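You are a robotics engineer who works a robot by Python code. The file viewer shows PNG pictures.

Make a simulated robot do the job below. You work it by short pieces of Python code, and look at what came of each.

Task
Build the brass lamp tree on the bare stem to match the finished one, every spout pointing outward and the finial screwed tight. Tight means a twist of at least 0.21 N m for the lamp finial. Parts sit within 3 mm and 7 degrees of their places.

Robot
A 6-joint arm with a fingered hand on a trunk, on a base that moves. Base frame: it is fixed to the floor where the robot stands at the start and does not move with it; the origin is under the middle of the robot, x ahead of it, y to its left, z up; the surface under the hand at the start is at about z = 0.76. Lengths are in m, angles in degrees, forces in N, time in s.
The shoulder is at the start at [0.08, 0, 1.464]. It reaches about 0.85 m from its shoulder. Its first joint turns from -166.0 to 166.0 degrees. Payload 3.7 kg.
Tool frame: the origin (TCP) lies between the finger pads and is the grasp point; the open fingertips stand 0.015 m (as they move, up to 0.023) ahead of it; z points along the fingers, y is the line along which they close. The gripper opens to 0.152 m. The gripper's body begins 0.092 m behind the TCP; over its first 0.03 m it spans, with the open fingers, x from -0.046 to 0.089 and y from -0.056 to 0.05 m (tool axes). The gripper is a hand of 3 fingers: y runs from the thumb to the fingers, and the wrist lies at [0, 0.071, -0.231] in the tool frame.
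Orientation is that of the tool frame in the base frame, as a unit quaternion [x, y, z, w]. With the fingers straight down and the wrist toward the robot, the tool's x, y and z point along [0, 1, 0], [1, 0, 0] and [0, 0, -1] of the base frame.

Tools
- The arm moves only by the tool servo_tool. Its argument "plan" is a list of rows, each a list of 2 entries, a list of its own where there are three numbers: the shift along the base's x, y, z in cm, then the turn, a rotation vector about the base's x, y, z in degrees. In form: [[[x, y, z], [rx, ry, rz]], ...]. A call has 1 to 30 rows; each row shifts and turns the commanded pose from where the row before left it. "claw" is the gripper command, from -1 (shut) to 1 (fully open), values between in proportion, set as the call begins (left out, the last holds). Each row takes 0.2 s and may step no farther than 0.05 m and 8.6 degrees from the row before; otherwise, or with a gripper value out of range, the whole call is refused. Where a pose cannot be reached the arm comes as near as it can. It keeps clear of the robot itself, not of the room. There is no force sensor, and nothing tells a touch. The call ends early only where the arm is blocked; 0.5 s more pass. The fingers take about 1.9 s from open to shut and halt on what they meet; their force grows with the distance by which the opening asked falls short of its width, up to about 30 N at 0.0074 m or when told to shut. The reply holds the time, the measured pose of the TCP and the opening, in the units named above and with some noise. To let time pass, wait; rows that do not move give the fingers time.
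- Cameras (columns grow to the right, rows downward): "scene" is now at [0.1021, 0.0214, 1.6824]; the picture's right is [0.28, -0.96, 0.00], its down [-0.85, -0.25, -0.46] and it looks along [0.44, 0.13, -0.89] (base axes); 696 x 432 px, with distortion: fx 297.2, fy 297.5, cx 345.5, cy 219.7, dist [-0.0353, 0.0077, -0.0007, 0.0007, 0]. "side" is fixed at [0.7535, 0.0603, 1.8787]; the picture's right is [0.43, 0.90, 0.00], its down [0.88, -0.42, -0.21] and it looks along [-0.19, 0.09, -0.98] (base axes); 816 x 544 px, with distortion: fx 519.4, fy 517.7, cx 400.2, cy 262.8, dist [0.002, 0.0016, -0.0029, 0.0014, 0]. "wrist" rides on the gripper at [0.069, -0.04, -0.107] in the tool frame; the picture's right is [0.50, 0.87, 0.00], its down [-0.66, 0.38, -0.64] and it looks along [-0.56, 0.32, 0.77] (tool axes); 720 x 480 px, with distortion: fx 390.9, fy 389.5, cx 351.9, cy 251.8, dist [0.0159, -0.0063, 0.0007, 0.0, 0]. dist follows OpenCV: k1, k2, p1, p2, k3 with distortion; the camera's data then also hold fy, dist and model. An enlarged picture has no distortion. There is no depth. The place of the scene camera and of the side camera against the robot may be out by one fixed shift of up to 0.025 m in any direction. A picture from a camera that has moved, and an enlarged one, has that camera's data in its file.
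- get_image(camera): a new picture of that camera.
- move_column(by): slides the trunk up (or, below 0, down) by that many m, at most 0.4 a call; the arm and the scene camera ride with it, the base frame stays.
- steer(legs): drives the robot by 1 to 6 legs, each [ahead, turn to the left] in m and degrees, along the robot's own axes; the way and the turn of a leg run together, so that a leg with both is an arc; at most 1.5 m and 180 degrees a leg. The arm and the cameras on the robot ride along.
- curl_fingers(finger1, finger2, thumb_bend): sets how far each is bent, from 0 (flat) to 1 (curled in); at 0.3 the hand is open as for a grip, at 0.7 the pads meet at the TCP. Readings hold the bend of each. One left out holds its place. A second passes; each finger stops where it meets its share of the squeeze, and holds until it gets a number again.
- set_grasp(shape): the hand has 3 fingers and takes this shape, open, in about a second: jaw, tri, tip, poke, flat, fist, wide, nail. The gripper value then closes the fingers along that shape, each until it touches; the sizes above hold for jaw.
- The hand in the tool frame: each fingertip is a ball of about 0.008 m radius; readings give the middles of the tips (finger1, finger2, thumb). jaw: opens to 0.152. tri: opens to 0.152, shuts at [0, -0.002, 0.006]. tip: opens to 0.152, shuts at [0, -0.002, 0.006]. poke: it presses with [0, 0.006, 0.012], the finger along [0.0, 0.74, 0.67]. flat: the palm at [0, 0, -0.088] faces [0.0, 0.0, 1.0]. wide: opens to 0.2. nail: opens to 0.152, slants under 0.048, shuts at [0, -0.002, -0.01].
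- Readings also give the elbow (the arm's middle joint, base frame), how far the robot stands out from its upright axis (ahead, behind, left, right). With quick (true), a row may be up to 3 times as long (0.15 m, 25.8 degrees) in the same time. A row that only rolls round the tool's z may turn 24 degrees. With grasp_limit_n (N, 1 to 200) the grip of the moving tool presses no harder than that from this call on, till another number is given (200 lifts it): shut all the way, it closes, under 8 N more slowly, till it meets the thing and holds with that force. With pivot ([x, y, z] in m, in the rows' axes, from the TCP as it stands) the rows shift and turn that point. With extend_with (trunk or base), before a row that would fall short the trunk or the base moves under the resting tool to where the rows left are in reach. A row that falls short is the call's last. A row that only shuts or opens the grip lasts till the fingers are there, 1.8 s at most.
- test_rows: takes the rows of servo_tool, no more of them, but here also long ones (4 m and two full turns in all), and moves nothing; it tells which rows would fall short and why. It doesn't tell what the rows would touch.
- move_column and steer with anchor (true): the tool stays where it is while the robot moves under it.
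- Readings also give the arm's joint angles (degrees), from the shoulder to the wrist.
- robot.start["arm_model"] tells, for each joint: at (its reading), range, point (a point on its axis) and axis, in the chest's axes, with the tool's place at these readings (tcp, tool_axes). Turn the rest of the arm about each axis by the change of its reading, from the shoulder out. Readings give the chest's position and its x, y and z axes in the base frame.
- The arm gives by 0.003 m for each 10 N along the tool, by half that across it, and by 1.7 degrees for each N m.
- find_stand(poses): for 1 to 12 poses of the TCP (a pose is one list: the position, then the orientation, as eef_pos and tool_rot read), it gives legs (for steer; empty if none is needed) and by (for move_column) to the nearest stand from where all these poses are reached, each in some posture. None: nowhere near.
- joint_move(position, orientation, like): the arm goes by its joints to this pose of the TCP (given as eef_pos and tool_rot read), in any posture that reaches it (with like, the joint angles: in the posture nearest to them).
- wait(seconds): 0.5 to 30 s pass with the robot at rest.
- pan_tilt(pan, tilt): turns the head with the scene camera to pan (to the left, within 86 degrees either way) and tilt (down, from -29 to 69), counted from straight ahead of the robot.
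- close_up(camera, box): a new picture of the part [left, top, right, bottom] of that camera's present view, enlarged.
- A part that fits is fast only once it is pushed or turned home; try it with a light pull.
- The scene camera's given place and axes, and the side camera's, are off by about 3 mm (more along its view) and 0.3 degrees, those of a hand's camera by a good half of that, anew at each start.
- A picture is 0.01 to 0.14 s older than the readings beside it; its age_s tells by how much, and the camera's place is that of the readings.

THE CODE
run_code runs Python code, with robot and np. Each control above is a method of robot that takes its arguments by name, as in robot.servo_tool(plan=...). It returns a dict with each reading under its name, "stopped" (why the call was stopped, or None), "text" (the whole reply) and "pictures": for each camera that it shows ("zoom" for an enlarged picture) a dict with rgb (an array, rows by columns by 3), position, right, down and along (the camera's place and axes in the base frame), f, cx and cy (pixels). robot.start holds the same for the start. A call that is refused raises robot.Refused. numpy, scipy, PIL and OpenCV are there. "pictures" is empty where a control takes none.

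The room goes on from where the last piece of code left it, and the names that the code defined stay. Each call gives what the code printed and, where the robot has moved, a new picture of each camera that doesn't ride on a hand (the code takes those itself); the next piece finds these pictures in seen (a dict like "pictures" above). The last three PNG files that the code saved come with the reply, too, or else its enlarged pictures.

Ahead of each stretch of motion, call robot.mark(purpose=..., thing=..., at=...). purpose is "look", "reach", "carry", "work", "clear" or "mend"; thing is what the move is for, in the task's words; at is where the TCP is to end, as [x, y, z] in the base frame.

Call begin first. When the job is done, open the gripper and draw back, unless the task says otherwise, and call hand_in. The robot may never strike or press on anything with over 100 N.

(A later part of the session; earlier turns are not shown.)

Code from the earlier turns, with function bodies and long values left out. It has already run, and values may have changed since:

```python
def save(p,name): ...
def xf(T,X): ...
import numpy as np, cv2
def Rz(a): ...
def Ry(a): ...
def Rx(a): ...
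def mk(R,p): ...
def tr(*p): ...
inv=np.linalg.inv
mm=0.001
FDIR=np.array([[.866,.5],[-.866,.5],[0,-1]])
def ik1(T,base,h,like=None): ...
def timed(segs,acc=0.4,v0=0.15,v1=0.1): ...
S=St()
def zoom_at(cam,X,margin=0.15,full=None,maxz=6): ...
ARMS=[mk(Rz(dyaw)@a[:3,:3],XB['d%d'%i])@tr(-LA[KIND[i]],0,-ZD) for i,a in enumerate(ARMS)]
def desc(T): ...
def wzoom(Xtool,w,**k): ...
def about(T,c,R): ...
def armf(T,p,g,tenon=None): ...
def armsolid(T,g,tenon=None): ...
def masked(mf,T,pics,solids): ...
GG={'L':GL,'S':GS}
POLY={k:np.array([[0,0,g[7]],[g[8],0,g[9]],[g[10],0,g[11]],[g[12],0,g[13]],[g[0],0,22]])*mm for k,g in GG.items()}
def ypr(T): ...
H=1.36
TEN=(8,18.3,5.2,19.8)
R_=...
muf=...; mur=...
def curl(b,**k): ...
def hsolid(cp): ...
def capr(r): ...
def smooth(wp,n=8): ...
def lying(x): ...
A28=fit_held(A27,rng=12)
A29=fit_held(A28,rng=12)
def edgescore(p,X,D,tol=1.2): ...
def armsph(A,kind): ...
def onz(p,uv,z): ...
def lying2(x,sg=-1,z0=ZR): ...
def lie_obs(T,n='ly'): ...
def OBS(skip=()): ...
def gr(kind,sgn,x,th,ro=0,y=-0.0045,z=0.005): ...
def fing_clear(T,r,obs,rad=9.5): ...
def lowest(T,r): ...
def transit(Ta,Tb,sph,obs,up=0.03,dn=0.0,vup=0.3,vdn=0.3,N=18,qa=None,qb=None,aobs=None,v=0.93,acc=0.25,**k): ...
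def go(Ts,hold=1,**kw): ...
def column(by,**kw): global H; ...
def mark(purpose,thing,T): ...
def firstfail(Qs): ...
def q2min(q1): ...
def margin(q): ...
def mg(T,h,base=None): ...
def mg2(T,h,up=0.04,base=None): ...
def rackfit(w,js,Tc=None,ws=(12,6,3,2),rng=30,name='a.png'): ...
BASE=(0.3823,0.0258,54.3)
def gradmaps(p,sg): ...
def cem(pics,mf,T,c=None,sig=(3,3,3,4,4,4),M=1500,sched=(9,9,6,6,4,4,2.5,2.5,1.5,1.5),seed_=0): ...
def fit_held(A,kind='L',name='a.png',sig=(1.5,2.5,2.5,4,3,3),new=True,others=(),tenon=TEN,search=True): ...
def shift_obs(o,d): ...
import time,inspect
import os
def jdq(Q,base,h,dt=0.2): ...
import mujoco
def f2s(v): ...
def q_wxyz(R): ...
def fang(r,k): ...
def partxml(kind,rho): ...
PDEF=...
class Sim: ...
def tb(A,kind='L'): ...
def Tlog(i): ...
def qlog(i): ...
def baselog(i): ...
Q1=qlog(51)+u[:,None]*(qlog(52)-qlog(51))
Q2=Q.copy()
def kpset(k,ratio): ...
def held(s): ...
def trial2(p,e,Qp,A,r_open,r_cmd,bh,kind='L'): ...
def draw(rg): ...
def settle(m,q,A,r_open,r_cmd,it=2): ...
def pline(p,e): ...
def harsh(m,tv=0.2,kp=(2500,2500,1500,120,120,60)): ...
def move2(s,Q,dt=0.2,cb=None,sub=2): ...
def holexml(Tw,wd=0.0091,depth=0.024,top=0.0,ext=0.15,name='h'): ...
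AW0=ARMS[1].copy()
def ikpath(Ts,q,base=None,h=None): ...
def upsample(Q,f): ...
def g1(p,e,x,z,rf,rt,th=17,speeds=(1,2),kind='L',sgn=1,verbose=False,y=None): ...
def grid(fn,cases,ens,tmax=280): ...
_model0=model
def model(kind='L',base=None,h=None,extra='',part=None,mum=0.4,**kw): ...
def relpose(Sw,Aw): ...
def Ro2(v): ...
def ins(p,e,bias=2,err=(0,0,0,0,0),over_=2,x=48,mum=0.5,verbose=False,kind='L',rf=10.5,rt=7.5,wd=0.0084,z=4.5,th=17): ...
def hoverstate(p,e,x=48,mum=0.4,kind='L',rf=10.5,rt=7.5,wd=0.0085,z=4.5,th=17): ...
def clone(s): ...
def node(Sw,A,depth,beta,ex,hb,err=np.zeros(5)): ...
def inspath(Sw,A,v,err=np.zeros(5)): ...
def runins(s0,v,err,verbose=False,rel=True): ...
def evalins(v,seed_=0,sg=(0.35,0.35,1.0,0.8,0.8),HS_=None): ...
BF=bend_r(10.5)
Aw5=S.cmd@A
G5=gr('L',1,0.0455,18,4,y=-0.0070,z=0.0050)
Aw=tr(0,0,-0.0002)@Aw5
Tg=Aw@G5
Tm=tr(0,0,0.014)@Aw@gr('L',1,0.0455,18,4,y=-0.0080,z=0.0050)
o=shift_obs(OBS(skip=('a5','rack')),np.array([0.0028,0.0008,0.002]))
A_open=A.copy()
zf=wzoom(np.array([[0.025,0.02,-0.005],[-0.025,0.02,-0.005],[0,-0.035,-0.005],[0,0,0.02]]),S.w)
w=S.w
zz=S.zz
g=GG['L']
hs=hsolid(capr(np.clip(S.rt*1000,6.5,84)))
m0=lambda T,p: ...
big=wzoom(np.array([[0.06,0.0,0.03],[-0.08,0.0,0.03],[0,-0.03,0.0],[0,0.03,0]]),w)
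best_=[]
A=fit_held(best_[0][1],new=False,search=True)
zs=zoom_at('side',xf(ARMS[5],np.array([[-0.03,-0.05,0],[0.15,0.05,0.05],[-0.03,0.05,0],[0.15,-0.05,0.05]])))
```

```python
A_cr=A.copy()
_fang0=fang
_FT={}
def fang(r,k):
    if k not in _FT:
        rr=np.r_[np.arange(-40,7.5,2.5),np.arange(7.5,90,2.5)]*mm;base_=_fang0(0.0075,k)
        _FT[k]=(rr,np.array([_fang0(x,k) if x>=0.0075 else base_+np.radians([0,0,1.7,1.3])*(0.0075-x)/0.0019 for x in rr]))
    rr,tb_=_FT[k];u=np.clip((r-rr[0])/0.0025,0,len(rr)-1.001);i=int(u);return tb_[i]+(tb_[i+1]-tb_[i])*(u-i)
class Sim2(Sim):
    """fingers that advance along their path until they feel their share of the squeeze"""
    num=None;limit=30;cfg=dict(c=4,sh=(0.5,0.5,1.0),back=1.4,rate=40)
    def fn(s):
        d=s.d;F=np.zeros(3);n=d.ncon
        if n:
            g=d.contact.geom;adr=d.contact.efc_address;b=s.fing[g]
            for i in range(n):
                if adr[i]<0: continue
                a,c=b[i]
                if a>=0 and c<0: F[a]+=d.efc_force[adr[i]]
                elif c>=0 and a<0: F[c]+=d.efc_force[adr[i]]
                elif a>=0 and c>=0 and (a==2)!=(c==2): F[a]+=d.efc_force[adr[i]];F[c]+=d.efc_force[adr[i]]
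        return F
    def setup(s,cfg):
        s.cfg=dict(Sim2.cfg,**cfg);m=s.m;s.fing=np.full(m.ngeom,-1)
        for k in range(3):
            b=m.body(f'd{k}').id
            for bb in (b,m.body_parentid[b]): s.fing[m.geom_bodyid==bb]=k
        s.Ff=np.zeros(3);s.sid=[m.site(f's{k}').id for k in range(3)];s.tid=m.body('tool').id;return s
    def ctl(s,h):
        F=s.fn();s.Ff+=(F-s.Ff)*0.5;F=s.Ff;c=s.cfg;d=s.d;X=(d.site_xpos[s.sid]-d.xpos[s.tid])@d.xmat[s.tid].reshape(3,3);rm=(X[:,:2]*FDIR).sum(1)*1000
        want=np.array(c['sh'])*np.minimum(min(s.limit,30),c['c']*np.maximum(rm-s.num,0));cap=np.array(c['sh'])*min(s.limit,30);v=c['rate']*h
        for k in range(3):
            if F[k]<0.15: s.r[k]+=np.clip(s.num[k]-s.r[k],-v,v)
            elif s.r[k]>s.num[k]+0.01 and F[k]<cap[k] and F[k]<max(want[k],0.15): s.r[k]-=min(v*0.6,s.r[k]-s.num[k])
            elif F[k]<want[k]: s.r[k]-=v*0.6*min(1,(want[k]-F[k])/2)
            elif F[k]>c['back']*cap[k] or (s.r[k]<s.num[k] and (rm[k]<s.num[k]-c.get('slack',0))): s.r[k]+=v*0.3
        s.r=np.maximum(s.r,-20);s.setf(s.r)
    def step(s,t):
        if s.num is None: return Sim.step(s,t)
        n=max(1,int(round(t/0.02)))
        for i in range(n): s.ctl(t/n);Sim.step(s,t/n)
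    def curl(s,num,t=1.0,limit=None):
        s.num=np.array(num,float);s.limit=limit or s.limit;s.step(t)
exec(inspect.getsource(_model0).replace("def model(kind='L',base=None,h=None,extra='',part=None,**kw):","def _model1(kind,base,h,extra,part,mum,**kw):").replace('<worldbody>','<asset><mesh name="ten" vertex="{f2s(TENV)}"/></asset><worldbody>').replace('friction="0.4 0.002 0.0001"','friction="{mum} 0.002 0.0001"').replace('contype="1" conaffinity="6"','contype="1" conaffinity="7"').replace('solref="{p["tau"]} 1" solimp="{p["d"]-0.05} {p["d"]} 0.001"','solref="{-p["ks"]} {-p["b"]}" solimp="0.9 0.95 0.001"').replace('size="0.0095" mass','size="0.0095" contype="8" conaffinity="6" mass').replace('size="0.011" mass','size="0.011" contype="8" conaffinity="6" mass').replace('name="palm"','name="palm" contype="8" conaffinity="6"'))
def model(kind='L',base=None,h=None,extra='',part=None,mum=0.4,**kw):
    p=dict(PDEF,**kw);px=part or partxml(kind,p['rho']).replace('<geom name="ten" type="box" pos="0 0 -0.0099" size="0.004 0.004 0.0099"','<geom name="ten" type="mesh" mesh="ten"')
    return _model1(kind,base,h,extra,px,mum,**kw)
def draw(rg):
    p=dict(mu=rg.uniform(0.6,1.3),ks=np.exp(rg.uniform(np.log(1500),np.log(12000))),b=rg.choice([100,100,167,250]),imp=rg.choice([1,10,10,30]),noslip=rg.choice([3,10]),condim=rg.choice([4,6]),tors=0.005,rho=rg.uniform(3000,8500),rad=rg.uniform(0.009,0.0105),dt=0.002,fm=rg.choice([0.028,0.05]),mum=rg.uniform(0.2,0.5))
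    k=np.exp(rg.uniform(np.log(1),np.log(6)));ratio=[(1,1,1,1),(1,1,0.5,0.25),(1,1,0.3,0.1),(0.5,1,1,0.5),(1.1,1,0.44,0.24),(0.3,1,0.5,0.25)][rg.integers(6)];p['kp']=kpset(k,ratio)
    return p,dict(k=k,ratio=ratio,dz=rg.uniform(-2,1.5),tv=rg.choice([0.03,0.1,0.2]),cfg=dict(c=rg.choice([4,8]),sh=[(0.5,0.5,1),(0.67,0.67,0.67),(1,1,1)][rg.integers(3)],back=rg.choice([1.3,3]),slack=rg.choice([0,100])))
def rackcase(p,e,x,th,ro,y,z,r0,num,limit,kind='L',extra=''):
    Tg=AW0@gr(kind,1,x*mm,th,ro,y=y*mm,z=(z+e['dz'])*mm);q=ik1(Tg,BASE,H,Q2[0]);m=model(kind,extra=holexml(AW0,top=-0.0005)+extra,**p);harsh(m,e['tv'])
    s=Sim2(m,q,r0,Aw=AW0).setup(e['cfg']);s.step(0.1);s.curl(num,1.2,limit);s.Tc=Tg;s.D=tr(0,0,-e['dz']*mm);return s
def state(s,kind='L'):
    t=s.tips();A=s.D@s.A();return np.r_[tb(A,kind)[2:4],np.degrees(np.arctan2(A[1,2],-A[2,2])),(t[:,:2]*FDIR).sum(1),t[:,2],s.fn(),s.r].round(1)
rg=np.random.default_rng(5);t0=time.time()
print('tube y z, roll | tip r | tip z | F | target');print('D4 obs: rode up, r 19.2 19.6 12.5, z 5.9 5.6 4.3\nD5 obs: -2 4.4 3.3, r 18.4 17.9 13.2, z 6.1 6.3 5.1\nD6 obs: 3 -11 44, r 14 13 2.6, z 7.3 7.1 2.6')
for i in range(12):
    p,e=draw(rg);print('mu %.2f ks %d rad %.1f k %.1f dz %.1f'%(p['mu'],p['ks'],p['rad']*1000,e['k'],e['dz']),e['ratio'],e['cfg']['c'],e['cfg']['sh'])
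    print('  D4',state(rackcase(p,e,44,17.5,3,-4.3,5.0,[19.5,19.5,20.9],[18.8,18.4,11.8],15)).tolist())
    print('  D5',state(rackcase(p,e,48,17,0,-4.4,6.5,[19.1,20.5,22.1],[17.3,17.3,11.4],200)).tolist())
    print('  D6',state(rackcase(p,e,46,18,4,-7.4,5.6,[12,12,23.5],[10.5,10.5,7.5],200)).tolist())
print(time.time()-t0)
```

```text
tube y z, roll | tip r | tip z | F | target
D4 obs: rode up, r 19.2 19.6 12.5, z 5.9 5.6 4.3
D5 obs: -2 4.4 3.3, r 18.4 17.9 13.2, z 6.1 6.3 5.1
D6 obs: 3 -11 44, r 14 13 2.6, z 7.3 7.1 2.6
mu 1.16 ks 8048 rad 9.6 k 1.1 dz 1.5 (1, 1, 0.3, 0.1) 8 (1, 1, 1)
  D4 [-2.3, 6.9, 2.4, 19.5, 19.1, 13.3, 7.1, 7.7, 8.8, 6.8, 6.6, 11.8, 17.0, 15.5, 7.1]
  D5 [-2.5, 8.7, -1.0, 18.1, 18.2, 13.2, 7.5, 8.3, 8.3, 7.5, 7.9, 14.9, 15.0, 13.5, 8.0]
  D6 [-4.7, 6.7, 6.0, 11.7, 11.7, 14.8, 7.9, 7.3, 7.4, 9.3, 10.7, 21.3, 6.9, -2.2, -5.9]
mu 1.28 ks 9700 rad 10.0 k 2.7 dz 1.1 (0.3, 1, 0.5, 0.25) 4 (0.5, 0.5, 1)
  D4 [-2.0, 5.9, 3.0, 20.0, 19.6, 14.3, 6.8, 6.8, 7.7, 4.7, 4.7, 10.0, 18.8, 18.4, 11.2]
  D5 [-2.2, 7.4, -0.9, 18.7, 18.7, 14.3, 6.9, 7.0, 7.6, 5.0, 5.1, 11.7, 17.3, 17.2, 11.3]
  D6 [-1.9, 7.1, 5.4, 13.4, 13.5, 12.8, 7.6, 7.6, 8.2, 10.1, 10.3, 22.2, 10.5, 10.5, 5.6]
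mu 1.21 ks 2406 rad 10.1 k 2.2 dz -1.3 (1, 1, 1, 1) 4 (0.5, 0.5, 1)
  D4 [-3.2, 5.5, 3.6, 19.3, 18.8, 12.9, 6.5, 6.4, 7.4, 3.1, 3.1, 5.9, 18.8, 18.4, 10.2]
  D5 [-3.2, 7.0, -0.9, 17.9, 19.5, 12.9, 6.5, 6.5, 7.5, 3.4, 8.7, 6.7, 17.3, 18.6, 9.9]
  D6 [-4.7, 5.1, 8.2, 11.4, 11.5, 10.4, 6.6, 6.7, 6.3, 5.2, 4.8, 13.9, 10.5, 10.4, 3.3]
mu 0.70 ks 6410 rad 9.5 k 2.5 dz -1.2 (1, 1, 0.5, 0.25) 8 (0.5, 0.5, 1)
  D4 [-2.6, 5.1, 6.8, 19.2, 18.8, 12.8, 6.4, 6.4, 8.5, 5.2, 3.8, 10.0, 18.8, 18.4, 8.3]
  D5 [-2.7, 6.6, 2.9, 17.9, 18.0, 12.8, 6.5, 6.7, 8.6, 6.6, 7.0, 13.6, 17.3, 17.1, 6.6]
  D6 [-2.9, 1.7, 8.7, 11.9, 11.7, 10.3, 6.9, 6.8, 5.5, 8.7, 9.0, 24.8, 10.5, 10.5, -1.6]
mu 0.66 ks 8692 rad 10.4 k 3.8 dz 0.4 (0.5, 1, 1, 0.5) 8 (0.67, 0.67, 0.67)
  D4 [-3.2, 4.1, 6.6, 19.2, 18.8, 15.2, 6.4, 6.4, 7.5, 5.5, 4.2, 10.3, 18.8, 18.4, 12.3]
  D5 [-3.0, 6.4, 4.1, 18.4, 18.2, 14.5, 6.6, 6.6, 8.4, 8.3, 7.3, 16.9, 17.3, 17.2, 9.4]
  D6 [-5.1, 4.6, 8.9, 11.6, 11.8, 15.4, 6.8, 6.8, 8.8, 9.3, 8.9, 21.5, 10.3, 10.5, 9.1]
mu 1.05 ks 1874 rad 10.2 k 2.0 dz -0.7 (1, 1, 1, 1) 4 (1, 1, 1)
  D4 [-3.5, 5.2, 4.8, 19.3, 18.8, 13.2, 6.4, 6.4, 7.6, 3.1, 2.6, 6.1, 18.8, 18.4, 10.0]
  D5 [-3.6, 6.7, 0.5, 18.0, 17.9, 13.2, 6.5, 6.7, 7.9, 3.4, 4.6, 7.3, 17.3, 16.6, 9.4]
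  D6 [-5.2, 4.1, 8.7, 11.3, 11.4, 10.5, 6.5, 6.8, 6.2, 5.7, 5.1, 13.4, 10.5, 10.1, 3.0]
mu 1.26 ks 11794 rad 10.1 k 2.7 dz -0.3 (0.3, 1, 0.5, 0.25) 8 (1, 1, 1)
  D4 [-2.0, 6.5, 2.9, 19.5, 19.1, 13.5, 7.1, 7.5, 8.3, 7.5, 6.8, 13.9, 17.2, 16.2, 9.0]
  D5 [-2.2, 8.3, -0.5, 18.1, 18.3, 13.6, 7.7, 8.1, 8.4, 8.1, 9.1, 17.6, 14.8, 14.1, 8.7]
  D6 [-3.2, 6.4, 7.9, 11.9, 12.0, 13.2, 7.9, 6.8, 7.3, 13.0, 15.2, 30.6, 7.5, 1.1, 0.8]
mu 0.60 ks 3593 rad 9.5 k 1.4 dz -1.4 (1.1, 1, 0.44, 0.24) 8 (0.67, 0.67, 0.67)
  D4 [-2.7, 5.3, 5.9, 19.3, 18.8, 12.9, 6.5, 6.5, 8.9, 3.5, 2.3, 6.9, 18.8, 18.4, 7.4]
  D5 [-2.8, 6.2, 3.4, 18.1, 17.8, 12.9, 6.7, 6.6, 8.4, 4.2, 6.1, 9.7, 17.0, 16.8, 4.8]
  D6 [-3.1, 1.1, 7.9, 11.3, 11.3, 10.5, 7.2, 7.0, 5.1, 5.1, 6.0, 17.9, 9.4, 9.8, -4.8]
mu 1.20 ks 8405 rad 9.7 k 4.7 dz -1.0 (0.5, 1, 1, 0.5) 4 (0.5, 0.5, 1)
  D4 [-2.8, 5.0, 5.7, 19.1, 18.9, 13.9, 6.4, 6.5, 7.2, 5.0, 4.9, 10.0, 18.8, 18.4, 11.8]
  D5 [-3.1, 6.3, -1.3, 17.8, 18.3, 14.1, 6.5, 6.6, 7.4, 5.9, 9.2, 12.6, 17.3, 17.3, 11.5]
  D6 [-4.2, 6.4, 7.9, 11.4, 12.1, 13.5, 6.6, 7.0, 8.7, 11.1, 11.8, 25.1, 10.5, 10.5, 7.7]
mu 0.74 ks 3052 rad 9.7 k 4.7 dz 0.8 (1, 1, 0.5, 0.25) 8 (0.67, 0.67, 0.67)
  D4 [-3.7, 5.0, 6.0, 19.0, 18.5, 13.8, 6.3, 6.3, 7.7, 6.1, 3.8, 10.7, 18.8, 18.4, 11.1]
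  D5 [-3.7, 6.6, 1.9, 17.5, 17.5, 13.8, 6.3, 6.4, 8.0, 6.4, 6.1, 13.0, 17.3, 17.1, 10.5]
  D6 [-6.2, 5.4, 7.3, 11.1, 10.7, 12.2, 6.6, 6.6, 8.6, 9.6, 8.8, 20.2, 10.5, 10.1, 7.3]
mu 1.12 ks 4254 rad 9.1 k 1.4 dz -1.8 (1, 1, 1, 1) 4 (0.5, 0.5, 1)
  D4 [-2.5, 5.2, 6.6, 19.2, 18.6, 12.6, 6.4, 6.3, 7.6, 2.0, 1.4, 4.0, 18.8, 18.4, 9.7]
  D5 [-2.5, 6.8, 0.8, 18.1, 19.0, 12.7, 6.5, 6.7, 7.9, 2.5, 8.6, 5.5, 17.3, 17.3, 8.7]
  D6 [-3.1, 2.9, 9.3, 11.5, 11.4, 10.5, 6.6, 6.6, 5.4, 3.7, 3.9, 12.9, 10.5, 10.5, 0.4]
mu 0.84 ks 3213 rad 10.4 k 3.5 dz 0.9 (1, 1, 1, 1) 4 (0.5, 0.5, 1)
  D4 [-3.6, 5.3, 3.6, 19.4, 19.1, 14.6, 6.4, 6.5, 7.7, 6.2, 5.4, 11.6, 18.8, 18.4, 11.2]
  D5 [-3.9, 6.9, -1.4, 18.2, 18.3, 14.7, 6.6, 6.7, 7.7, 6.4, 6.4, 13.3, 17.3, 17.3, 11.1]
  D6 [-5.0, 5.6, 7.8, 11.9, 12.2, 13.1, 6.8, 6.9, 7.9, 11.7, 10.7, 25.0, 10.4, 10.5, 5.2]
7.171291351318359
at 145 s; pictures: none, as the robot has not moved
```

```python
print('earlier fits',muf,mur)
class Sim3(Sim2):
    """the lead beyond the touch point may also curl the outer joints (scoop)"""
    def setf(s,r):
        out=[]
        for k in range(3):
            lead=max(s.num[k]-r[k],0) if s.num is not None and s.cfg.get('scoop',0) else 0
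            out.append(fang((r[k]+lead*min(1,s.cfg.get('scoop',0)))*mm,k)+np.radians([0,0.15,0.5,0.6])*lead*s.cfg.get('scoop',0))
        s.d.ctrl[6:18]=np.concatenate(out)
def draw(rg):
    p=dict(mu=np.exp(rg.uniform(np.log(0.2),np.log(1.2))),ks=np.exp(rg.uniform(np.log(1500),np.log(12000))),b=rg.choice([100,100,167,250]),imp=rg.choice([1,10,10,30]),noslip=rg.choice([3,10]),condim=rg.choice([3,4,6]),tors=0.005,rho=rg.uniform(2000,8500),rad=rg.uniform(0.009,0.0105),dt=0.002,fm=rg.choice([0.028,0.05]),mum=rg.uniform(0.15,0.5))
    k=np.exp(rg.uniform(np.log(0.7),np.log(6)));ratio=[(1,1,1,1),(1,1,0.5,0.25),(1,1,0.3,0.1),(0.5,1,1,0.5),(1.1,1,0.44,0.24),(0.3,1,0.5,0.25),(1,1,0.3,0.03)][rg.integers(7)];p['kp']=kpset(k,ratio)
    return p,dict(k=k,ratio=ratio,dz=rg.uniform(-2.5,1.5),tv=rg.choice([0.03,0.1,0.2]),cfg=dict(c=rg.choice([4,8]),sh=[(0.5,0.5,1),(0.67,0.67,0.67),(1,1,1)][rg.integers(3)],back=rg.choice([1.3,3]),slack=rg.choice([0,100]),scoop=rg.choice([0,1,2])))
def rackcase(p,e,x,th,ro,y,z,r0,num,limit,kind='L',extra=''):
    Tg=AW0@gr(kind,1,x*mm,th,ro,y=y*mm,z=(z+e['dz'])*mm);q=ik1(Tg,BASE,H,Q2[0]);m=model(kind,extra=holexml(AW0,top=-0.0005)+extra,**p);harsh(m,e['tv'])
    s=Sim3(m,q,r0,Aw=AW0).setup(e['cfg']);s.step(0.06);s.curl(num,1.0,limit);s.Tc=Tg;s.D=tr(0,0,-e['dz']*mm);return s
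def pline(p,e): return 'mu %.2f mum %.2f ks %5d b %d imp %2d cd %d m %3.0f rad %.1f k %.1f dz %4.1f tv %.2f '%(p['mu'],p['mum'],p['ks'],p['b'],p['imp'],p['condim'],p['rho']/8500*168,p['rad']*1000,e['k'],e['dz'],e['tv'])+'%s c%d sh%.1f sc%d'%(e['ratio'],e['cfg']['c'],e['cfg']['sh'][0],e['cfg']['scoop'])
def score3(p,e):
    a5=state(rackcase(p,e,48,17,0,-4.4,6.5,[19.1,20.5,22.1],[17.3,17.3,11.4],200))
    c5=((a5[0]+2)/1.0)**2+((a5[1]-4.4)/0.8)**2+((a5[5]-13.2)/0.7)**2+((a5[8]-5.1)/0.8)**2+(((a5[3]+a5[4])/2-18.15)/0.6)**2+(((a5[6]+a5[7])/2-6.2)/0.6)**2
    if c5>40: return c5+100,a5,None,None
    a6=state(rackcase(p,e,46,18,4,-7.4,5.6,[12,12,23.5],[10.5,10.5,7.5],200));a4=state(rackcase(p,e,44,17.5,3,-4.3,5.0,[19.5,19.5,20.9],[18.8,18.4,11.8],15))
    return c5+min(max(a6[1]+5,0)**2/4,20)+((a4[5]-12.5)/0.7)**2+((a4[8]-4.3)/0.8)**2+min(max(a4[1]-2,0)**2,10),a5,a6,a4
rg=np.random.default_rng(7);CAL3=[];t0=time.time()
while time.time()-t0<270:
    p,e=draw(rg)
    try: CAL3.append((p,e)+score3(p,e))
    except Exception as ex_: pass
CAL3.sort(key=lambda a:a[2]);print(len(CAL3))
for p,e,c,a5,a6,a4 in CAL3[:14]: print('%.1f'%c,pline(p,e),'\n   D5',a5.tolist(),'\n   D6',a6.tolist(),'\n   D4',a4[[1,5,8,11]].tolist())
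```

```text
earlier fits 0.5 1
828
7.1 mu 0.30 mum 0.24 ks  9395 b 167 imp  1 cd 3 m  57 rad 9.5 k 0.8 dz -0.2 tv 0.20 (1.1, 1, 0.44, 0.24) c8 sh0.5 sc1 
   D5 [-1.1, 3.4, 4.9, 18.4, 18.5, 12.3, 6.5, 6.5, 5.3, 4.0, 4.6, 9.0, 15.2, 15.1, -2.2] 
   D6 [3.9, -18.3, 48.5, 10.4, 10.3, 6.3, 5.9, 5.7, 5.0, 1.9, 2.1, 4.0, 8.2, 7.5, 0.3] 
   D4 [2.5, 12.5, 5.5, 6.6]
8.5 mu 0.21 mum 0.27 ks  8200 b 250 imp 10 cd 6 m 123 rad 10.2 k 0.9 dz -0.9 tv 0.10 (0.5, 1, 1, 0.5) c4 sh0.7 sc2 
   D5 [-0.9, 4.2, 3.4, 18.3, 18.5, 13.2, 6.4, 6.4, 5.8, 2.7, 3.1, 6.5, 16.8, 16.8, 7.8] 
   D6 [-0.5, -7.6, 44.3, 10.2, 10.2, 8.6, 5.7, 5.8, 6.2, 2.7, 0.8, 2.7, 9.6, 9.6, 5.2] 
   D4 [3.1, 13.2, 5.9, 5.1]
9.3 mu 0.40 mum 0.44 ks  3945 b 100 imp 10 cd 3 m  42 rad 10.1 k 1.0 dz -1.6 tv 0.20 (1.1, 1, 0.44, 0.24) c8 sh1.0 sc1 
   D5 [-2.2, 4.0, 3.4, 17.5, 17.5, 12.0, 6.1, 6.2, 5.6, 3.8, 5.6, 7.6, 15.5, 17.3, 2.1] 
   D6 [-0.6, -10.6, 27.0, 11.2, 11.2, 5.9, 6.2, 6.2, 4.7, 3.7, 4.0, 7.5, 7.7, 7.3, -0.2] 
   D4 [2.9, 12.2, 5.8, 5.6]
9.8 mu 0.37 mum 0.23 ks 11876 b 100 imp 10 cd 3 m  66 rad 10.0 k 2.0 dz -1.4 tv 0.03 (1.1, 1, 0.44, 0.24) c8 sh1.0 sc1 
   D5 [-2.1, 4.1, 3.6, 18.3, 18.0, 13.2, 6.6, 6.5, 6.3, 7.9, 12.0, 16.5, 16.6, 17.3, 3.3] 
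   D6 [-0.8, -8.1, 63.4, 10.3, 10.3, 7.9, 6.1, 6.1, 6.4, 2.2, 2.5, 4.8, 9.7, 9.5, 5.0] 
   D4 [2.5, 13.0, 6.3, 10.9]
9.9 mu 0.30 mum 0.38 ks  1933 b 100 imp 10 cd 3 m  75 rad 9.6 k 0.9 dz  0.1 tv 0.10 (1, 1, 0.5, 0.25) c4 sh1.0 sc2 
   D5 [-2.2, 4.3, 3.8, 18.0, 18.0, 12.0, 6.5, 6.4, 5.8, 2.8, 2.8, 5.7, 16.9, 16.8, 7.9] 
   D6 [1.7, -9.9, 68.0, 11.1, 11.3, 4.9, 6.2, 6.3, 4.0, 3.0, 2.8, 5.9, 8.7, 9.3, 3.7] 
   D4 [3.3, 12.2, 5.9, 4.5]
9.9 mu 0.30 mum 0.19 ks  4266 b 250 imp 10 cd 6 m  69 rad 9.8 k 0.9 dz -1.5 tv 0.03 (0.5, 1, 1, 0.5) c4 sh0.5 sc2 
   D5 [-0.6, 4.3, 3.8, 18.3, 18.4, 12.0, 6.6, 6.5, 5.4, 2.1, 2.9, 5.4, 17.2, 17.6, 8.1] 
   D6 [-0.3, -7.1, 58.2, 10.1, 10.3, 7.6, 6.1, 6.1, 6.2, 0.4, 0.6, 1.1, 10.3, 10.2, 6.8] 
   D4 [3.2, 12.1, 5.6, 4.0]
10.7 mu 0.31 mum 0.47 ks  7070 b 167 imp 10 cd 4 m 139 rad 10.3 k 0.9 dz -1.8 tv 0.20 (0.5, 1, 1, 0.5) c8 sh1.0 sc1 
   D5 [-0.3, 2.9, 3.7, 17.7, 18.0, 12.2, 5.8, 6.2, 4.8, 3.3, 5.7, 8.1, 14.8, 17.6, 0.8] 
   D6 [-1.6, -8.4, 50.4, 9.5, 10.5, 8.7, 3.8, 4.7, 5.6, 4.2, 2.7, 7.1, 2.6, 4.1, -1.1] 
   D4 [2.4, 12.4, 5.3, 5.9]
10.7 mu 0.26 mum 0.40 ks  3584 b 250 imp 30 cd 3 m 120 rad 10.2 k 1.1 dz -1.7 tv 0.20 (0.5, 1, 1, 0.5) c4 sh0.5 sc1 
   D5 [-1.0, 4.7, 4.1, 18.3, 19.3, 12.7, 6.6, 6.0, 5.9, 2.7, 5.8, 6.4, 17.3, 19.5, 5.8] 
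   D6 [-0.5, -7.5, 57.7, 10.7, 10.7, 7.8, 6.4, 6.4, 6.3, 0.7, 0.8, 1.6, 10.5, 10.3, 6.4] 
   D4 [3.5, 12.7, 6.0, 4.8]
11.0 mu 0.23 mum 0.31 ks  2781 b 250 imp  1 cd 4 m 119 rad 9.4 k 1.0 dz -1.7 tv 0.20 (1, 1, 1, 1) c4 sh0.5 sc1 
   D5 [-1.9, 4.9, 3.9, 18.1, 18.0, 12.4, 6.6, 6.5, 5.8, 2.2, 3.0, 5.0, 17.3, 17.3, 6.2] 
   D6 [-0.8, -6.0, 51.6, 10.4, 10.5, 7.6, 6.3, 6.4, 6.4, 0.2, 0.4, 0.6, 10.5, 10.5, 7.1] 
   D4 [3.9, 12.5, 6.0, 3.7]
11.3 mu 0.22 mum 0.38 ks  2536 b 167 imp  1 cd 4 m  89 rad 9.8 k 1.0 dz  1.1 tv 0.03 (1, 1, 0.3, 0.1) c8 sh1.0 sc1 
   D5 [-2.2, 4.2, 3.9, 17.9, 17.9, 12.0, 6.5, 6.4, 6.1, 4.6, 4.4, 9.0, 15.4, 15.4, 0.2] 
   D6 [0.1, -23.3, 5.7, 10.0, 9.7, 5.6, 5.8, 5.6, 4.8, 2.5, 2.9, 5.0, 8.1, 7.7, -0.6] 
   D4 [3.1, 12.3, 6.1, 7.3]
11.4 mu 0.29 mum 0.39 ks  3730 b 100 imp 30 cd 6 m  92 rad 9.2 k 1.7 dz -0.2 tv 0.20 (1, 1, 0.5, 0.25) c8 sh0.7 sc2 
   D5 [-2.2, 4.4, 3.2, 18.0, 18.0, 12.1, 6.5, 6.6, 6.1, 4.0, 3.9, 7.7, 16.9, 17.0, 9.0] 
   D6 [-0.2, -8.7, 57.6, 10.0, 10.1, 6.4, 6.0, 6.1, 5.6, 0.6, 0.8, 1.4, 10.1, 10.1, 6.5] 
   D4 [3.3, 12.2, 6.1, 5.7]
12.1 mu 0.50 mum 0.25 ks  4055 b 167 imp  1 cd 4 m 112 rad 10.5 k 1.0 dz -1.6 tv 0.10 (1, 1, 1, 1) c4 sh1.0 sc2 
   D5 [-1.8, 3.7, 4.5, 17.8, 18.9, 12.8, 6.0, 6.1, 5.1, 4.0, 10.0, 8.9, 16.4, 18.6, 6.7] 
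   D6 [-2.4, 0.9, 8.8, 12.0, 11.5, 10.4, 5.7, 5.8, 4.9, 5.4, 6.0, 14.0, 7.9, 8.8, 0.1] 
   D4 [2.7, 12.7, 5.3, 6.9]
12.2 mu 0.29 mum 0.28 ks  8688 b 250 imp 10 cd 3 m  74 rad 9.3 k 1.3 dz  1.0 tv 0.03 (1, 1, 0.3, 0.1) c8 sh1.0 sc2 
   D5 [-1.9, 4.7, 4.5, 18.1, 18.0, 12.5, 6.6, 6.4, 6.3, 6.6, 6.6, 13.7, 16.5, 16.4, 4.7] 
   D6 [6.0, -39.5, 15.8, 11.5, 11.4, 2.9, 6.7, 6.7, 2.6, 4.8, 4.9, 9.6, 9.5, 9.4, 0.5] 
   D4 [3.5, 12.6, 6.3, 10.8]
12.5 mu 0.32 mum 0.42 ks  3366 b 167 imp 10 cd 3 m 152 rad 9.0 k 1.1 dz -1.5 tv 0.10 (1, 1, 0.5, 0.25) c8 sh1.0 sc1 
   D5 [-2.0, 4.8, 4.4, 17.6, 17.6, 12.1, 6.3, 6.2, 5.9, 2.8, 3.4, 6.9, 16.5, 15.8, 4.0] 
   D6 [0.8, -8.6, 51.0, 10.6, 10.5, 5.1, 6.4, 6.3, 4.5, 0.8, 1.0, 1.6, 10.3, 10.1, 2.9] 
   D4 [3.8, 12.2, 6.0, 4.7]
at 145 s; pictures: none, as the robot has not moved
```

```python
import multiprocessing as mp
print(tb(A28),tb(A29),desc(Tlog(47)@A28))
B1=baselog(51);T47=Tlog(47)
def planexml(z): return f'<geom name="floor" type="plane" size="0 0 1" pos="0 0 {z}" contype="4" conaffinity="3"/>'
def lyingT(sg,x=0,y=0,yaw=0,z0=0): return mk(Rz(yaw)@Ry(-1.8)@Rx(sg*84.1),[x,y,z0+0.0059])
def d3case(p,e):
    Aw=T47@tr(0,0,e['dz']*mm)@A28;Aw0=T47@A28
    m=model('L',base=B1[0],h=B1[1],extra=planexml(min(xf(Aw,POLY['L'][1])[0,2]-0.0059,xf(Aw,[0.115,0,0.032])[0,2]-0.013)-0.0002).replace('conaffinity="3"','conaffinity="2"').replace('contype="4"','contype="0"'),**p);harsh(m,e['tv'])
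    q=ik1(T47,B1[0],B1[1],Q1[0]);s=Sim3(m,q,[17,17,25],Aw=Aw).setup(e['cfg']);s.D=tr(0,0,-e['dz']*mm);s.step(0.1);s.curl([15.5,15.5,9.9] if e.get('f15',1) else [17,17,9.9],1.0,10)
    move2(s,ikpath([tr(0,0,z_)@T47 for z_ in(0,0.003,0.007,0.007,0.015,0.027,0.037)],q,*B1));return s
def carry(s,Qc):
    Qc=Qc+(s.q-Qc[0])*np.linspace(1,0,len(Qc))[:,None];lost=[]
    for i in range(len(Qc)-1):
        move2(s,Qc[i:i+2])
        if not held(s): return i
    return None
def lift(s,zs=(0,0.002,0.005,0.005,0.012,0.022,0.035,0.05)): move2(s,ikpath([tr(0,0,z_)@s.Tc for z_ in zs],s.q));s.step(0.2)
def fullscore(pe):
    p,e=pe
    try:
        s5=rackcase(p,e,48,17,0,-4.4,6.5,[19.1,20.5,22.1],[17.3,17.3,11.4],200);a5=state(s5)
        c=((a5[0]+2)/1.0)**2+((a5[1]-4.4)/0.8)**2+((a5[5]-13.2)/0.7)**2+((a5[8]-5.1)/0.8)**2+(((a5[3]+a5[4])/2-18.15)/0.6)**2+(((a5[6]+a5[7])/2-6.2)/0.6)**2
        if c>25: return c+200,None
        a6=state(rackcase(p,e,46,18,4,-7.4,5.6,[12,12,23.5],[10.5,10.5,7.5],200));c+=min(max(a6[1]+5,0)**2/4,15)+min(((a6[5]-2.6)/2.5)**2,4)
        a4=state(rackcase(p,e,44,17.5,3,-4.3,5.0,[19.5,19.5,20.9],[18.8,18.4,11.8],15));c+=((a4[5]-12.5)/0.7)**2+((a4[8]-4.3)/1.0)**2+min(max(a4[1]-3,0)**2,10)
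        if c>30: return c+100,None
        lift(s5);b5=state(s5);t5=tb(s5.D@s5.A());c+=min(((b5[1]-4.0)/0.8)**2+((b5[2]-4.3)/2.5)**2+((t5[1]-t5[5]-2.4)/1.2)**2,30) if held(s5) else 30
        l5=carry(s5,Q2) if held(s5) else -1;c+=6 if l5 is None else 0
        s3=d3case(p,e);a3=state(s3);c+=min(((a3[1]-10.9)/1)**2+((a3[5]-14.3)/0.8)**2+((a3[8]-8.1)/0.8)**2+(((a3[3]+a3[4])/2-17.8)/0.8)**2+(((a3[6]+a3[7])/2-7.1)/0.6)**2,30) if held(s3) else 30
        l3=carry(s3,Q1) if held(s3) else -1;c+=6 if l3 is None else 0
        return c,(a5,b5,a6,a4,a3,l5,l3)
    except Exception as ex_: return 999,repr(ex_)
t0=time.time()
with mp.get_context('fork').Pool(2) as pool: R_=pool.map(fullscore,[(p,e) for p,e,*_ in CAL3[:40]])
print(time.time()-t0)
for (p,e,*_),(c,o) in zip(CAL3,R_): print('%.0f'%c,pline(p,e)[:75],(o[1][:3].tolist(),o[4][[1,3,5,6,8,11]].tolist(),o[5],o[6]) if isinstance(o,tuple) else o)
```

```text
[-6.3, 8.9, -6.2, 8.9, -6.2, 8.9, -25.4] [-3.9, 10.6, -4.1, 10.5, -4.3, 10.4, -25.4] p [ 756.68 -323.67  765.07] yaw -178.99 tilt(x,y) [-0.84 56.95]
Traceback (most recent call last):
  File "code229", line 34, in <module>
    with mp.get_context('fork').Pool(2) as pool: R_=pool.map(fullscore,[(p,e) for p,e,*_ in CAL3[:40]])
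                                                    ~~~~~~~~^^^^^^^^^^^^^^^^^^^^^^^^^^^^^^^^^^^^^^^^^^^
_pickle.PicklingError: Can't pickle <function fullscore at 0x7f8fee464720>: attribute lookup fullscore on __main__ failed
at 145 s; pictures: none, as the robot has not moved
```

```python
def pmap(f,L):
    L=list(L);ctx=mp.get_context('fork');a,b=ctx.Pipe(False)
    def work(): b.send([f(x) for x in L[1::2]]);b.close();os._exit(0)
    pr=ctx.Process(target=work);pr.start();r0=[f(x) for x in L[0::2]];r1=a.recv();pr.join();out=[None]*len(L);out[0::2]=r0;out[1::2]=r1;return out
t0=time.time();R_=pmap(fullscore,[(p,e) for p,e,*_ in CAL3[:40]]);print(time.time()-t0)
for (p,e,*_),(c,o) in zip(CAL3,R_): print('%.0f'%c,pline(p,e)[:75],(o[1][:3].tolist(),o[4][[1,3,5,6,8,11]].tolist(),o[5],o[6]) if isinstance(o,tuple) else o)
```

```text
28.171977281570435
57 mu 0.30 mum 0.24 ks  9395 b 167 imp  1 cd 3 m  57 rad 9.5 k 0.8 dz -0.2 tv  ([11.9, -39.5, 17.9], [8.0, 17.0, 13.9, 6.5, 7.0, 10.1], -1, None)
47 mu 0.21 mum 0.27 ks  8200 b 250 imp 10 cd 6 m 123 rad 10.2 k 0.9 dz -0.9 tv ([9.9, -35.7, 17.9], [9.4, 16.6, 14.6, 6.3, 7.5, 6.8], -1, 3)
75 mu 0.40 mum 0.44 ks  3945 b 100 imp 10 cd 3 m  42 rad 10.1 k 1.0 dz -1.6 tv ([3.2, -18.9, 17.7], [7.2, 15.6, 12.2, 5.8, 6.4, 10.1], 3, None)
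69 mu 0.37 mum 0.23 ks 11876 b 100 imp 10 cd 3 m  66 rad 10.0 k 2.0 dz -1.4 tv ([6.5, -26.6, 18.5], [9.8, 16.1, 17.3, 6.6, 8.9, 10.3], 0, None)
68 mu 0.30 mum 0.38 ks  1933 b 100 imp 10 cd 3 m  75 rad 9.6 k 0.9 dz  0.1 tv  ([1.7, -29.1, 5.7], [7.1, 16.5, 10.7, 6.4, 5.5, 8.3], 0, 16)
72 mu 0.30 mum 0.19 ks  4266 b 250 imp 10 cd 6 m  69 rad 9.8 k 0.9 dz -1.5 tv  ([7.2, -28.3, 16.4], [6.4, 17.3, 10.4, 6.7, 4.8, 8.0], 0, 4)
74 mu 0.31 mum 0.47 ks  7070 b 167 imp 10 cd 4 m 139 rad 10.3 k 0.9 dz -1.8 tv ([8.7, -37.8, 14.8], [5.5, 16.1, 12.3, 5.4, 5.4, 10.2], -1, 10)
71 mu 0.26 mum 0.40 ks  3584 b 250 imp 30 cd 3 m 120 rad 10.2 k 1.1 dz -1.7 tv ([0.6, -9.2, 20.1], [7.4, 17.7, 11.7, 7.0, 5.7, 9.0], 4, 20)
71 mu 0.23 mum 0.31 ks  2781 b 250 imp  1 cd 4 m 119 rad 9.4 k 1.0 dz -1.7 tv  ([1.1, -4.9, 26.9], [6.7, 17.3, 10.9, 6.9, 5.2, 7.7], 3, 7)
42 mu 0.22 mum 0.38 ks  2536 b 167 imp  1 cd 4 m  89 rad 9.8 k 1.0 dz  1.1 tv  ([-1.8, 3.6, 5.2], [46.8, 13.9, 2.4, 5.2, 0.8, 1.7], 2, -1)
48 mu 0.29 mum 0.39 ks  3730 b 100 imp 30 cd 6 m  92 rad 9.2 k 1.7 dz -0.2 tv  ([4.1, -18.8, 19.4], [9.4, 16.1, 14.4, 6.6, 8.4, 6.9], 1, 7)
53 mu 0.50 mum 0.25 ks  4055 b 167 imp  1 cd 4 m 112 rad 10.5 k 1.0 dz -1.6 tv ([-1.6, 2.9, 3.5], [7.6, 16.1, 14.1, 5.8, 6.6, 10.0], None, None)
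46 mu 0.29 mum 0.28 ks  8688 b 250 imp 10 cd 3 m  74 rad 9.3 k 1.3 dz  1.0 tv  ([-1.1, -8.5, 138.6], [9.9, 15.9, 14.8, 6.4, 8.6, 10.2], -1, 9)
75 mu 0.32 mum 0.42 ks  3366 b 167 imp 10 cd 3 m 152 rad 9.0 k 1.1 dz -1.5 tv  ([0.7, -10.2, 16.4], [7.7, 16.0, 11.9, 6.3, 6.3, 10.1], 2, None)
70 mu 0.41 mum 0.28 ks  5690 b 100 imp  1 cd 6 m 137 rad 10.1 k 1.7 dz -2.4 tv ([-1.8, -0.3, 21.4], [8.9, 15.6, 16.2, 6.0, 8.0, 7.3], 3, None)
53 mu 0.29 mum 0.47 ks  1899 b 100 imp 10 cd 4 m  86 rad 10.4 k 2.5 dz  0.5 tv ([-1.9, 4.4, 5.9], [9.8, 16.3, 10.2, 6.7, 6.1, 8.4], None, 1)
48 mu 0.45 mum 0.23 ks  8795 b 167 imp 30 cd 6 m  86 rad 9.6 k 3.7 dz -0.5 tv  ([-2.3, 4.1, 2.1], [9.1, 15.9, 16.6, 6.4, 7.5, 11.7], None, None)
81 mu 0.33 mum 0.22 ks  9983 b 250 imp 10 cd 6 m  86 rad 10.1 k 1.1 dz -1.4 tv ([1.3, -11.2, 19.8], [7.2, 17.9, 12.0, 7.0, 5.6, 10.1], 3, None)
40 mu 0.50 mum 0.23 ks  4219 b 167 imp 30 cd 3 m  80 rad 9.9 k 1.9 dz  1.0 tv  ([-1.5, 3.9, 7.3], [9.9, 16.0, 14.7, 6.1, 8.0, 10.1], None, None)
61 mu 0.61 mum 0.27 ks 10473 b 100 imp 30 cd 3 m  89 rad 10.4 k 3.6 dz -2.2 tv ([-1.9, 2.8, 2.1], [8.8, 15.9, 18.4, 6.5, 7.4, 10.8], None, None)
77 mu 0.20 mum 0.32 ks  9547 b 100 imp 10 cd 6 m 134 rad 9.1 k 0.8 dz -0.5 tv  ([11.7, -43.8, 15.6], [46.8, 13.4, 1.4, 4.4, -0.4, 2.0], -1, -1)
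67 mu 0.32 mum 0.27 ks  7186 b 167 imp 10 cd 4 m 159 rad 10.1 k 4.3 dz -1.0 tv ([1.2, -11.4, 19.9], [9.3, 16.1, 16.5, 6.6, 7.6, 11.5], 3, None)
59 mu 0.66 mum 0.41 ks  4971 b 100 imp 10 cd 4 m  68 rad 10.1 k 1.5 dz -2.1 tv ([-1.0, 2.9, 3.5], [8.1, 15.8, 12.6, 5.8, 6.5, 10.3], None, None)
76 mu 0.26 mum 0.34 ks  2819 b 100 imp 10 cd 6 m  56 rad 10.5 k 3.2 dz  1.3 tv ([3.1, -22.6, 18.8], [46.8, 15.2, 9.7, 6.2, 6.3, 0.0], 0, -1)
75 mu 0.24 mum 0.38 ks  1932 b 250 imp 10 cd 3 m 130 rad 9.1 k 3.0 dz  0.3 tv  ([0.9, 6.6, 29.5], [38.8, 15.2, 9.7, 6.2, 6.3, 0.0], 2, -1)
26 mu 0.35 mum 0.18 ks  4274 b 100 imp 10 cd 6 m 144 rad 9.1 k 2.7 dz  0.9 tv  ([-2.3, 5.2, 6.5], [10.0, 16.3, 14.5, 6.7, 8.5, 10.7], None, 4)
76 mu 0.26 mum 0.38 ks  8806 b 250 imp 10 cd 6 m  48 rad 9.5 k 0.8 dz -0.9 tv  ([3.5, -21.0, 18.3], [6.1, 16.3, 10.3, 6.0, 5.2, 7.3], -1, 4)
57 mu 0.33 mum 0.18 ks  5145 b 250 imp 10 cd 3 m  73 rad 9.0 k 1.1 dz -2.2 tv  ([5.2, -19.2, 19.2], [9.4, 16.1, 14.3, 6.4, 8.1, 6.8], 1, None)
77 mu 0.21 mum 0.45 ks  2254 b 100 imp 10 cd 3 m  73 rad 9.8 k 1.4 dz  0.1 tv  ([0.9, -10.7, 18.9], [43.6, 15.2, 9.7, 6.2, 6.3, 0.0], 3, -1)
41 mu 0.26 mum 0.18 ks  2616 b 250 imp 30 cd 4 m 148 rad 10.0 k 2.2 dz -0.5 tv ([-1.1, 4.5, 5.6], [9.1, 16.1, 11.4, 6.4, 6.6, 10.1], 6, 6)
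41 mu 0.41 mum 0.23 ks  4408 b 100 imp 10 cd 3 m 157 rad 10.2 k 1.6 dz  0.6 tv ([-0.8, 3.1, 8.7], [10.1, 16.6, 16.2, 6.8, 9.1, 10.0], None, 13)
60 mu 0.28 mum 0.24 ks  4012 b 100 imp  1 cd 6 m 110 rad 9.1 k 1.0 dz -0.6 tv  ([9.2, -32.5, 16.7], [8.2, 16.9, 12.8, 6.9, 7.3, 10.6], -1, None)
29 mu 0.29 mum 0.47 ks  4140 b 100 imp 30 cd 4 m  43 rad 9.8 k 2.9 dz  0.6 tv  ([-3.0, 4.2, 2.5], [9.6, 16.0, 13.5, 6.5, 7.4, 7.4], 4, 3)
84 mu 0.25 mum 0.25 ks  2220 b 250 imp 10 cd 4 m  95 rad 9.3 k 1.7 dz -0.6 tv  ([1.3, -6.9, 26.8], [8.2, 16.0, 11.4, 6.4, 6.5, 10.4], 3, None)
57 mu 0.27 mum 0.43 ks  2337 b 250 imp  1 cd 4 m 116 rad 9.5 k 3.9 dz -0.3 tv  ([0.8, -10.5, 18.5], [9.5, 15.9, 13.5, 6.4, 7.4, 10.1], 3, 9)
65 mu 0.30 mum 0.23 ks  6678 b 250 imp 10 cd 6 m 142 rad 10.4 k 1.4 dz -1.0 tv ([1.5, -12.9, 20.1], [10.2, 16.9, 16.7, 6.9, 9.3, 10.1], 2, None)
40 mu 0.35 mum 0.19 ks  2921 b 100 imp  1 cd 6 m  66 rad 9.4 k 1.1 dz -0.9 tv  ([-2.3, 5.2, 9.4], [9.3, 16.0, 14.1, 6.5, 8.4, 6.9], None, None)
66 mu 0.25 mum 0.15 ks  7444 b 100 imp 10 cd 4 m 136 rad 10.2 k 2.3 dz  0.8 tv ([13.9, -43.3, 20.6], [10.8, 16.6, 17.4, 6.9, 8.7, 10.0], -1, 0)
85 mu 0.30 mum 0.22 ks  5913 b 100 imp 10 cd 4 m  64 rad 9.6 k 0.8 dz -0.6 tv  ([6.6, -22.2, 22.6], [6.4, 17.0, 10.1, 6.7, 5.3, 6.8], 0, None)
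79 mu 0.20 mum 0.42 ks  1899 b 100 imp 10 cd 3 m 124 rad 9.4 k 3.4 dz  0.7 tv  ([0.8, -8.4, 23.6], [38.8, 15.2, 9.7, 6.2, 6.3, 0.0], 4, -1)
at 145 s; pictures: none, as the robot has not moved
```

```python
PN=['mu','mum','ks','b','imp','rho','rad','k','r0','r2','r3','dz','dzt','tv','c','shf','sht','scoop','sw','cd','fm']
PLO=np.array([np.log(0.2),0.12,np.log(1500),np.log(70),np.log(1),2000,9.0,np.log(0.8),np.log(0.2),np.log(0.2),np.log(0.04),-2.5,-2,np.log(0.03),3,0.45,0.6,0,0,0,0.02])
PHI=np.array([np.log(1.1),0.5,np.log(12000),np.log(260),np.log(40),8500,10.7,np.log(6),np.log(2),np.log(1.2),np.log(1.0),2,2,np.log(0.2),9,1,1,3,1,1,0.06])
def u2pe(u):
    v=dict(zip(PN,PLO+np.clip(u,0,1)*(PHI-PLO)));E_=np.exp;ratio=(round(E_(v['r0']),2),1,round(E_(v['r2']),2),round(E_(v['r3']),2))
    p=dict(mu=E_(v['mu']),mum=v['mum'],ks=E_(v['ks']),b=E_(v['b']),imp=E_(v['imp']),noslip=5,condim=(3,4,6)[min(2,int(v['cd']*3))],tors=0.005,rho=v['rho'],rad=v['rad']*mm,dt=0.002,fm=v['fm'],kp=kpset(E_(v['k']),ratio))
    return p,dict(k=E_(v['k']),ratio=ratio,dz=v['dz'],tv=E_(v['tv']),cfg=dict(c=v['c'],sh=(v['shf'],v['shf'],v['sht']),back=3,slack=100,scoop=v['scoop'],sw=v['sw'],dzt=v['dzt']))
def _setf(s,r):
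    c=s.cfg;sc=c.get('scoop',0) if s.num is not None else 0;sw=c.get('sw',0.5);pat=np.radians([0,0.15,0.7*(1-sw)+0.15,1.6*sw]);out=[]
    for k in range(3):
        lead=max(s.num[k]-r[k],0) if sc else 0;out.append(fang((r[k]+lead*min(1,sc))*mm,k)+pat*lead*sc)
    s.d.ctrl[6:18]=np.concatenate(out)
Sim3.setf=_setf
def _setup(s,cfg):
    Sim2.setup(s,cfg);m=s.m;s.dzt=cfg.get('dzt',0);b=m.jnt_bodyid[m.joint('f20').id];m.body_pos[b,2]=-0.087+s.dzt*mm;mujoco.mj_forward(m,s.d);return s
Sim3.setup=_setup
Sim3.tips=lambda s:Sim.tips(s)-np.array([[0,0,0],[0,0,0],[0,0,getattr(s,'dzt',0)]])
def pline(p,e): c=e['cfg'];return 'mu %.2f mum %.2f ks %5d b %3d imp %2d cd %d m %3.0f rad %4.1f k %.1f dz %4.1f dzt %4.1f tv %.2f '%(p['mu'],p['mum'],p['ks'],p['b'],p['imp'],p['condim'],p['rho']/8500*168,p['rad']*1000,e['k'],e['dz'],c['dzt'],e['tv'])+'r %.1f %.2f %.2f c%.0f sh %.1f %.1f sc %.1f sw %.1f'%(e['ratio'][0],e['ratio'][2],e['ratio'][3],c['c'],c['sh'][0],c['sh'][2],c['scoop'],c['sw'])
fs=lambda u:fullscore(u2pe(u))
rg=np.random.default_rng(11);t0=time.time();U=rg.random((700,len(PN)));U[:,0]*=0.7;U[:,17]=0.15+0.7*U[:,17];R_=pmap(fs,U);POP=sorted(zip([r[0] for r in R_],U.tolist(),[r[1] for r in R_]),key=lambda a:a[0])[:48];print(time.time()-t0,[round(a[0]) for a in POP])
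def evolve(tmax):
    global POP
    t0=time.time()
    while time.time()-t0<tmax:
        X=np.array([a[1] for a in POP]);n=len(X);V=[]
        for i in range(n):
            a,b=rg.choice(n,2,replace=False);pb=X[rg.integers(max(4,n//5))];F_=rg.uniform(0.3,0.8);v=X[i]+F_*(pb-X[i])+F_*(X[a]-X[b])*0.8+rg.normal(0,0.015,len(PN));m_=rg.random(len(PN))<0.8;V.append(np.clip(np.where(m_,v,X[i]),0,1))
        R_=pmap(fs,V);POP=sorted([(r[0],v.tolist(),r[1]) if r[0]<a[0] else a for a,v,r in zip(POP,V,R_)],key=lambda a:a[0])
    print([round(a[0]) for a in POP])
evolve(250-(time.time()-t0))
```

```text
205.00848531723022 [22, 23, 23, 25, 28, 31, 31, 32, 32, 34, 35, 35, 35, 37, 37, 39, 39, 40, 40, 40, 41, 41, 42, 42, 42, 42, 42, 44, 44, 44, 45, 45, 45, 46, 46, 46, 46, 46, 47, 47, 47, 47, 47, 47, 47, 48, 48, 48]
[13, 17, 22, 22, 23, 23, 24, 24, 25, 25, 25, 26, 28, 30, 31, 31, 31, 31, 32, 32, 34, 34, 36, 37, 37, 37, 39, 39, 39, 40, 42, 42, 42, 42, 43, 44, 44, 44, 45, 45, 46, 46, 46, 47, 47, 47, 47, 48]
at 145 s; pictures: none, as the robot has not moved
```

```python
evolve(255)
```

```text
[9, 10, 11, 12, 12, 12, 12, 13, 13, 13, 13, 13, 13, 13, 14, 14, 15, 15, 15, 16, 16, 16, 16, 16, 16, 16, 17, 17, 17, 17, 18, 18, 18, 18, 18, 18, 21, 21, 22, 23, 23, 24, 25, 28, 30, 30, 37, 39]
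at 145 s; pictures: none, as the robot has not moved
```

```python
evolve(250)
for c,u,o in POP[:24]: print('%.0f'%c,pline(*u2pe(np.array(u))),o[5],o[6])
```

```text
[7, 7, 8, 8, 9, 9, 9, 9, 9, 10, 10, 10, 10, 10, 10, 10, 10, 10, 11, 11, 11, 11, 11, 11, 11, 11, 11, 11, 11, 11, 12, 12, 12, 12, 12, 12, 13, 13, 13, 13, 13, 13, 14, 14, 15, 15, 16, 17]
7 mu 0.26 mum 0.22 ks  2603 b  83 imp  1 cd 6 m 138 rad  9.7 k 1.4 dz -0.1 dzt -0.4 tv 0.03 r 1.6 1.11 0.60 c4 sh 0.6 0.8 sc 2.1 sw 0.1 9 0
7 mu 0.27 mum 0.23 ks  2994 b  94 imp  2 cd 6 m 135 rad  9.7 k 1.4 dz  0.0 dzt -0.1 tv 0.04 r 1.6 1.20 0.41 c5 sh 0.6 0.8 sc 1.9 sw 0.2 7 1
8 mu 0.27 mum 0.26 ks  3011 b  86 imp  2 cd 6 m 132 rad  9.7 k 1.3 dz  0.1 dzt -0.0 tv 0.04 r 1.5 1.02 0.38 c5 sh 0.6 0.8 sc 1.9 sw 0.2 10 1
8 mu 0.26 mum 0.21 ks  2707 b 116 imp  1 cd 6 m 139 rad  9.6 k 1.4 dz -0.0 dzt -0.0 tv 0.03 r 1.2 1.06 0.43 c5 sh 0.6 0.8 sc 1.7 sw 0.1 7 1
9 mu 0.27 mum 0.36 ks  4035 b  87 imp 11 cd 6 m 107 rad  9.6 k 1.4 dz  0.9 dzt  0.6 tv 0.04 r 1.1 1.12 0.24 c6 sh 0.7 0.8 sc 1.8 sw 0.1 13 0
9 mu 0.28 mum 0.27 ks  2892 b  89 imp  3 cd 6 m 128 rad  9.6 k 1.3 dz -0.0 dzt -0.6 tv 0.04 r 1.7 1.05 0.28 c5 sh 0.7 0.8 sc 2.2 sw 0.4 17 1
9 mu 0.27 mum 0.29 ks  3481 b 102 imp  4 cd 4 m 125 rad  9.5 k 1.2 dz  0.4 dzt  0.5 tv 0.03 r 1.7 1.06 0.29 c6 sh 0.6 0.8 sc 1.7 sw 0.0 11 1
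9 mu 0.28 mum 0.28 ks  2577 b  98 imp  4 cd 6 m 145 rad  9.6 k 1.6 dz -0.2 dzt -0.4 tv 0.04 r 1.2 0.74 0.26 c6 sh 0.6 0.8 sc 1.8 sw 0.1 6 1
9 mu 0.28 mum 0.31 ks  2786 b 124 imp  7 cd 6 m 125 rad  9.6 k 1.1 dz -0.0 dzt  0.1 tv 0.04 r 1.4 1.20 0.33 c6 sh 0.7 0.7 sc 1.9 sw 0.0 11 1
10 mu 0.26 mum 0.29 ks  4014 b 101 imp  1 cd 6 m 125 rad  9.5 k 1.4 dz  0.3 dzt  0.1 tv 0.04 r 1.2 0.96 0.16 c4 sh 0.6 0.8 sc 2.1 sw 0.4 13 1
10 mu 0.29 mum 0.25 ks  2964 b  95 imp  2 cd 6 m 131 rad  9.7 k 1.4 dz -0.1 dzt -0.5 tv 0.04 r 0.9 0.89 0.35 c5 sh 0.6 0.8 sc 2.4 sw 0.4 13 1
10 mu 0.29 mum 0.25 ks  3469 b 118 imp  3 cd 6 m 125 rad  9.6 k 1.4 dz  0.2 dzt  0.0 tv 0.04 r 1.2 1.02 0.33 c5 sh 0.6 0.8 sc 1.8 sw 0.2 21 2
10 mu 0.26 mum 0.16 ks  2295 b 110 imp  1 cd 6 m 145 rad  9.8 k 1.2 dz -0.2 dzt -0.3 tv 0.04 r 1.4 1.07 0.90 c5 sh 0.6 0.8 sc 1.9 sw 0.1 7 0
10 mu 0.28 mum 0.26 ks  4091 b  70 imp  3 cd 6 m 107 rad  9.4 k 1.3 dz  0.4 dzt  0.1 tv 0.04 r 1.0 1.15 0.12 c5 sh 0.8 0.8 sc 2.2 sw 0.3 18 0
10 mu 0.29 mum 0.19 ks  2854 b  99 imp  6 cd 6 m  99 rad  9.7 k 1.1 dz  0.9 dzt  1.6 tv 0.06 r 1.1 1.09 0.17 c5 sh 0.7 0.7 sc 2.0 sw 0.2 8 3
10 mu 0.28 mum 0.37 ks  4301 b  97 imp 10 cd 6 m 104 rad  9.7 k 1.0 dz  0.8 dzt  0.9 tv 0.03 r 1.4 1.20 0.14 c7 sh 0.7 0.7 sc 1.8 sw 0.1 12 1
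10 mu 0.30 mum 0.21 ks  3987 b 118 imp  4 cd 4 m 114 rad  9.4 k 1.3 dz -0.0 dzt  0.3 tv 0.03 r 1.1 1.08 0.30 c6 sh 0.5 0.8 sc 1.4 sw 0.2 5 4
10 mu 0.28 mum 0.22 ks  3184 b 104 imp  1 cd 6 m 130 rad  9.6 k 1.5 dz  0.2 dzt  0.4 tv 0.04 r 0.8 1.08 0.36 c5 sh 0.6 0.8 sc 2.3 sw 0.3 17 1
11 mu 0.27 mum 0.28 ks  4202 b 129 imp  1 cd 4 m 115 rad  9.4 k 1.1 dz  0.3 dzt  0.5 tv 0.04 r 1.2 1.02 0.32 c5 sh 0.7 0.7 sc 1.8 sw 0.2 13 1
11 mu 0.30 mum 0.24 ks  3364 b 102 imp  6 cd 6 m 155 rad  9.8 k 1.5 dz -0.8 dzt -1.0 tv 0.05 r 0.9 0.67 0.24 c6 sh 0.6 0.8 sc 1.9 sw 0.3 6 4
11 mu 0.31 mum 0.22 ks  3329 b 125 imp  5 cd 4 m 134 rad  9.9 k 1.8 dz -0.9 dzt -1.6 tv 0.03 r 0.5 0.90 0.33 c6 sh 0.5 0.8 sc 2.2 sw 0.5 9 3
11 mu 0.29 mum 0.12 ks  3031 b 119 imp  4 cd 4 m 126 rad  9.7 k 1.4 dz  0.0 dzt  0.4 tv 0.04 r 1.0 0.95 0.28 c6 sh 0.6 0.8 sc 1.8 sw 0.1 7 3
11 mu 0.29 mum 0.21 ks  3460 b 103 imp  7 cd 6 m 127 rad  9.8 k 1.5 dz  0.2 dzt  0.2 tv 0.03 r 0.6 0.83 0.21 c6 sh 0.6 0.8 sc 2.0 sw 0.3 10 2
11 mu 0.28 mum 0.21 ks  6177 b 131 imp  3 cd 4 m  97 rad  9.8 k 1.3 dz  0.3 dzt  0.2 tv 0.03 r 0.7 0.86 0.61 c5 sh 0.6 0.8 sc 1.9 sw 0.4 4 2
at 145 s; pictures: none, as the robot has not moved
```

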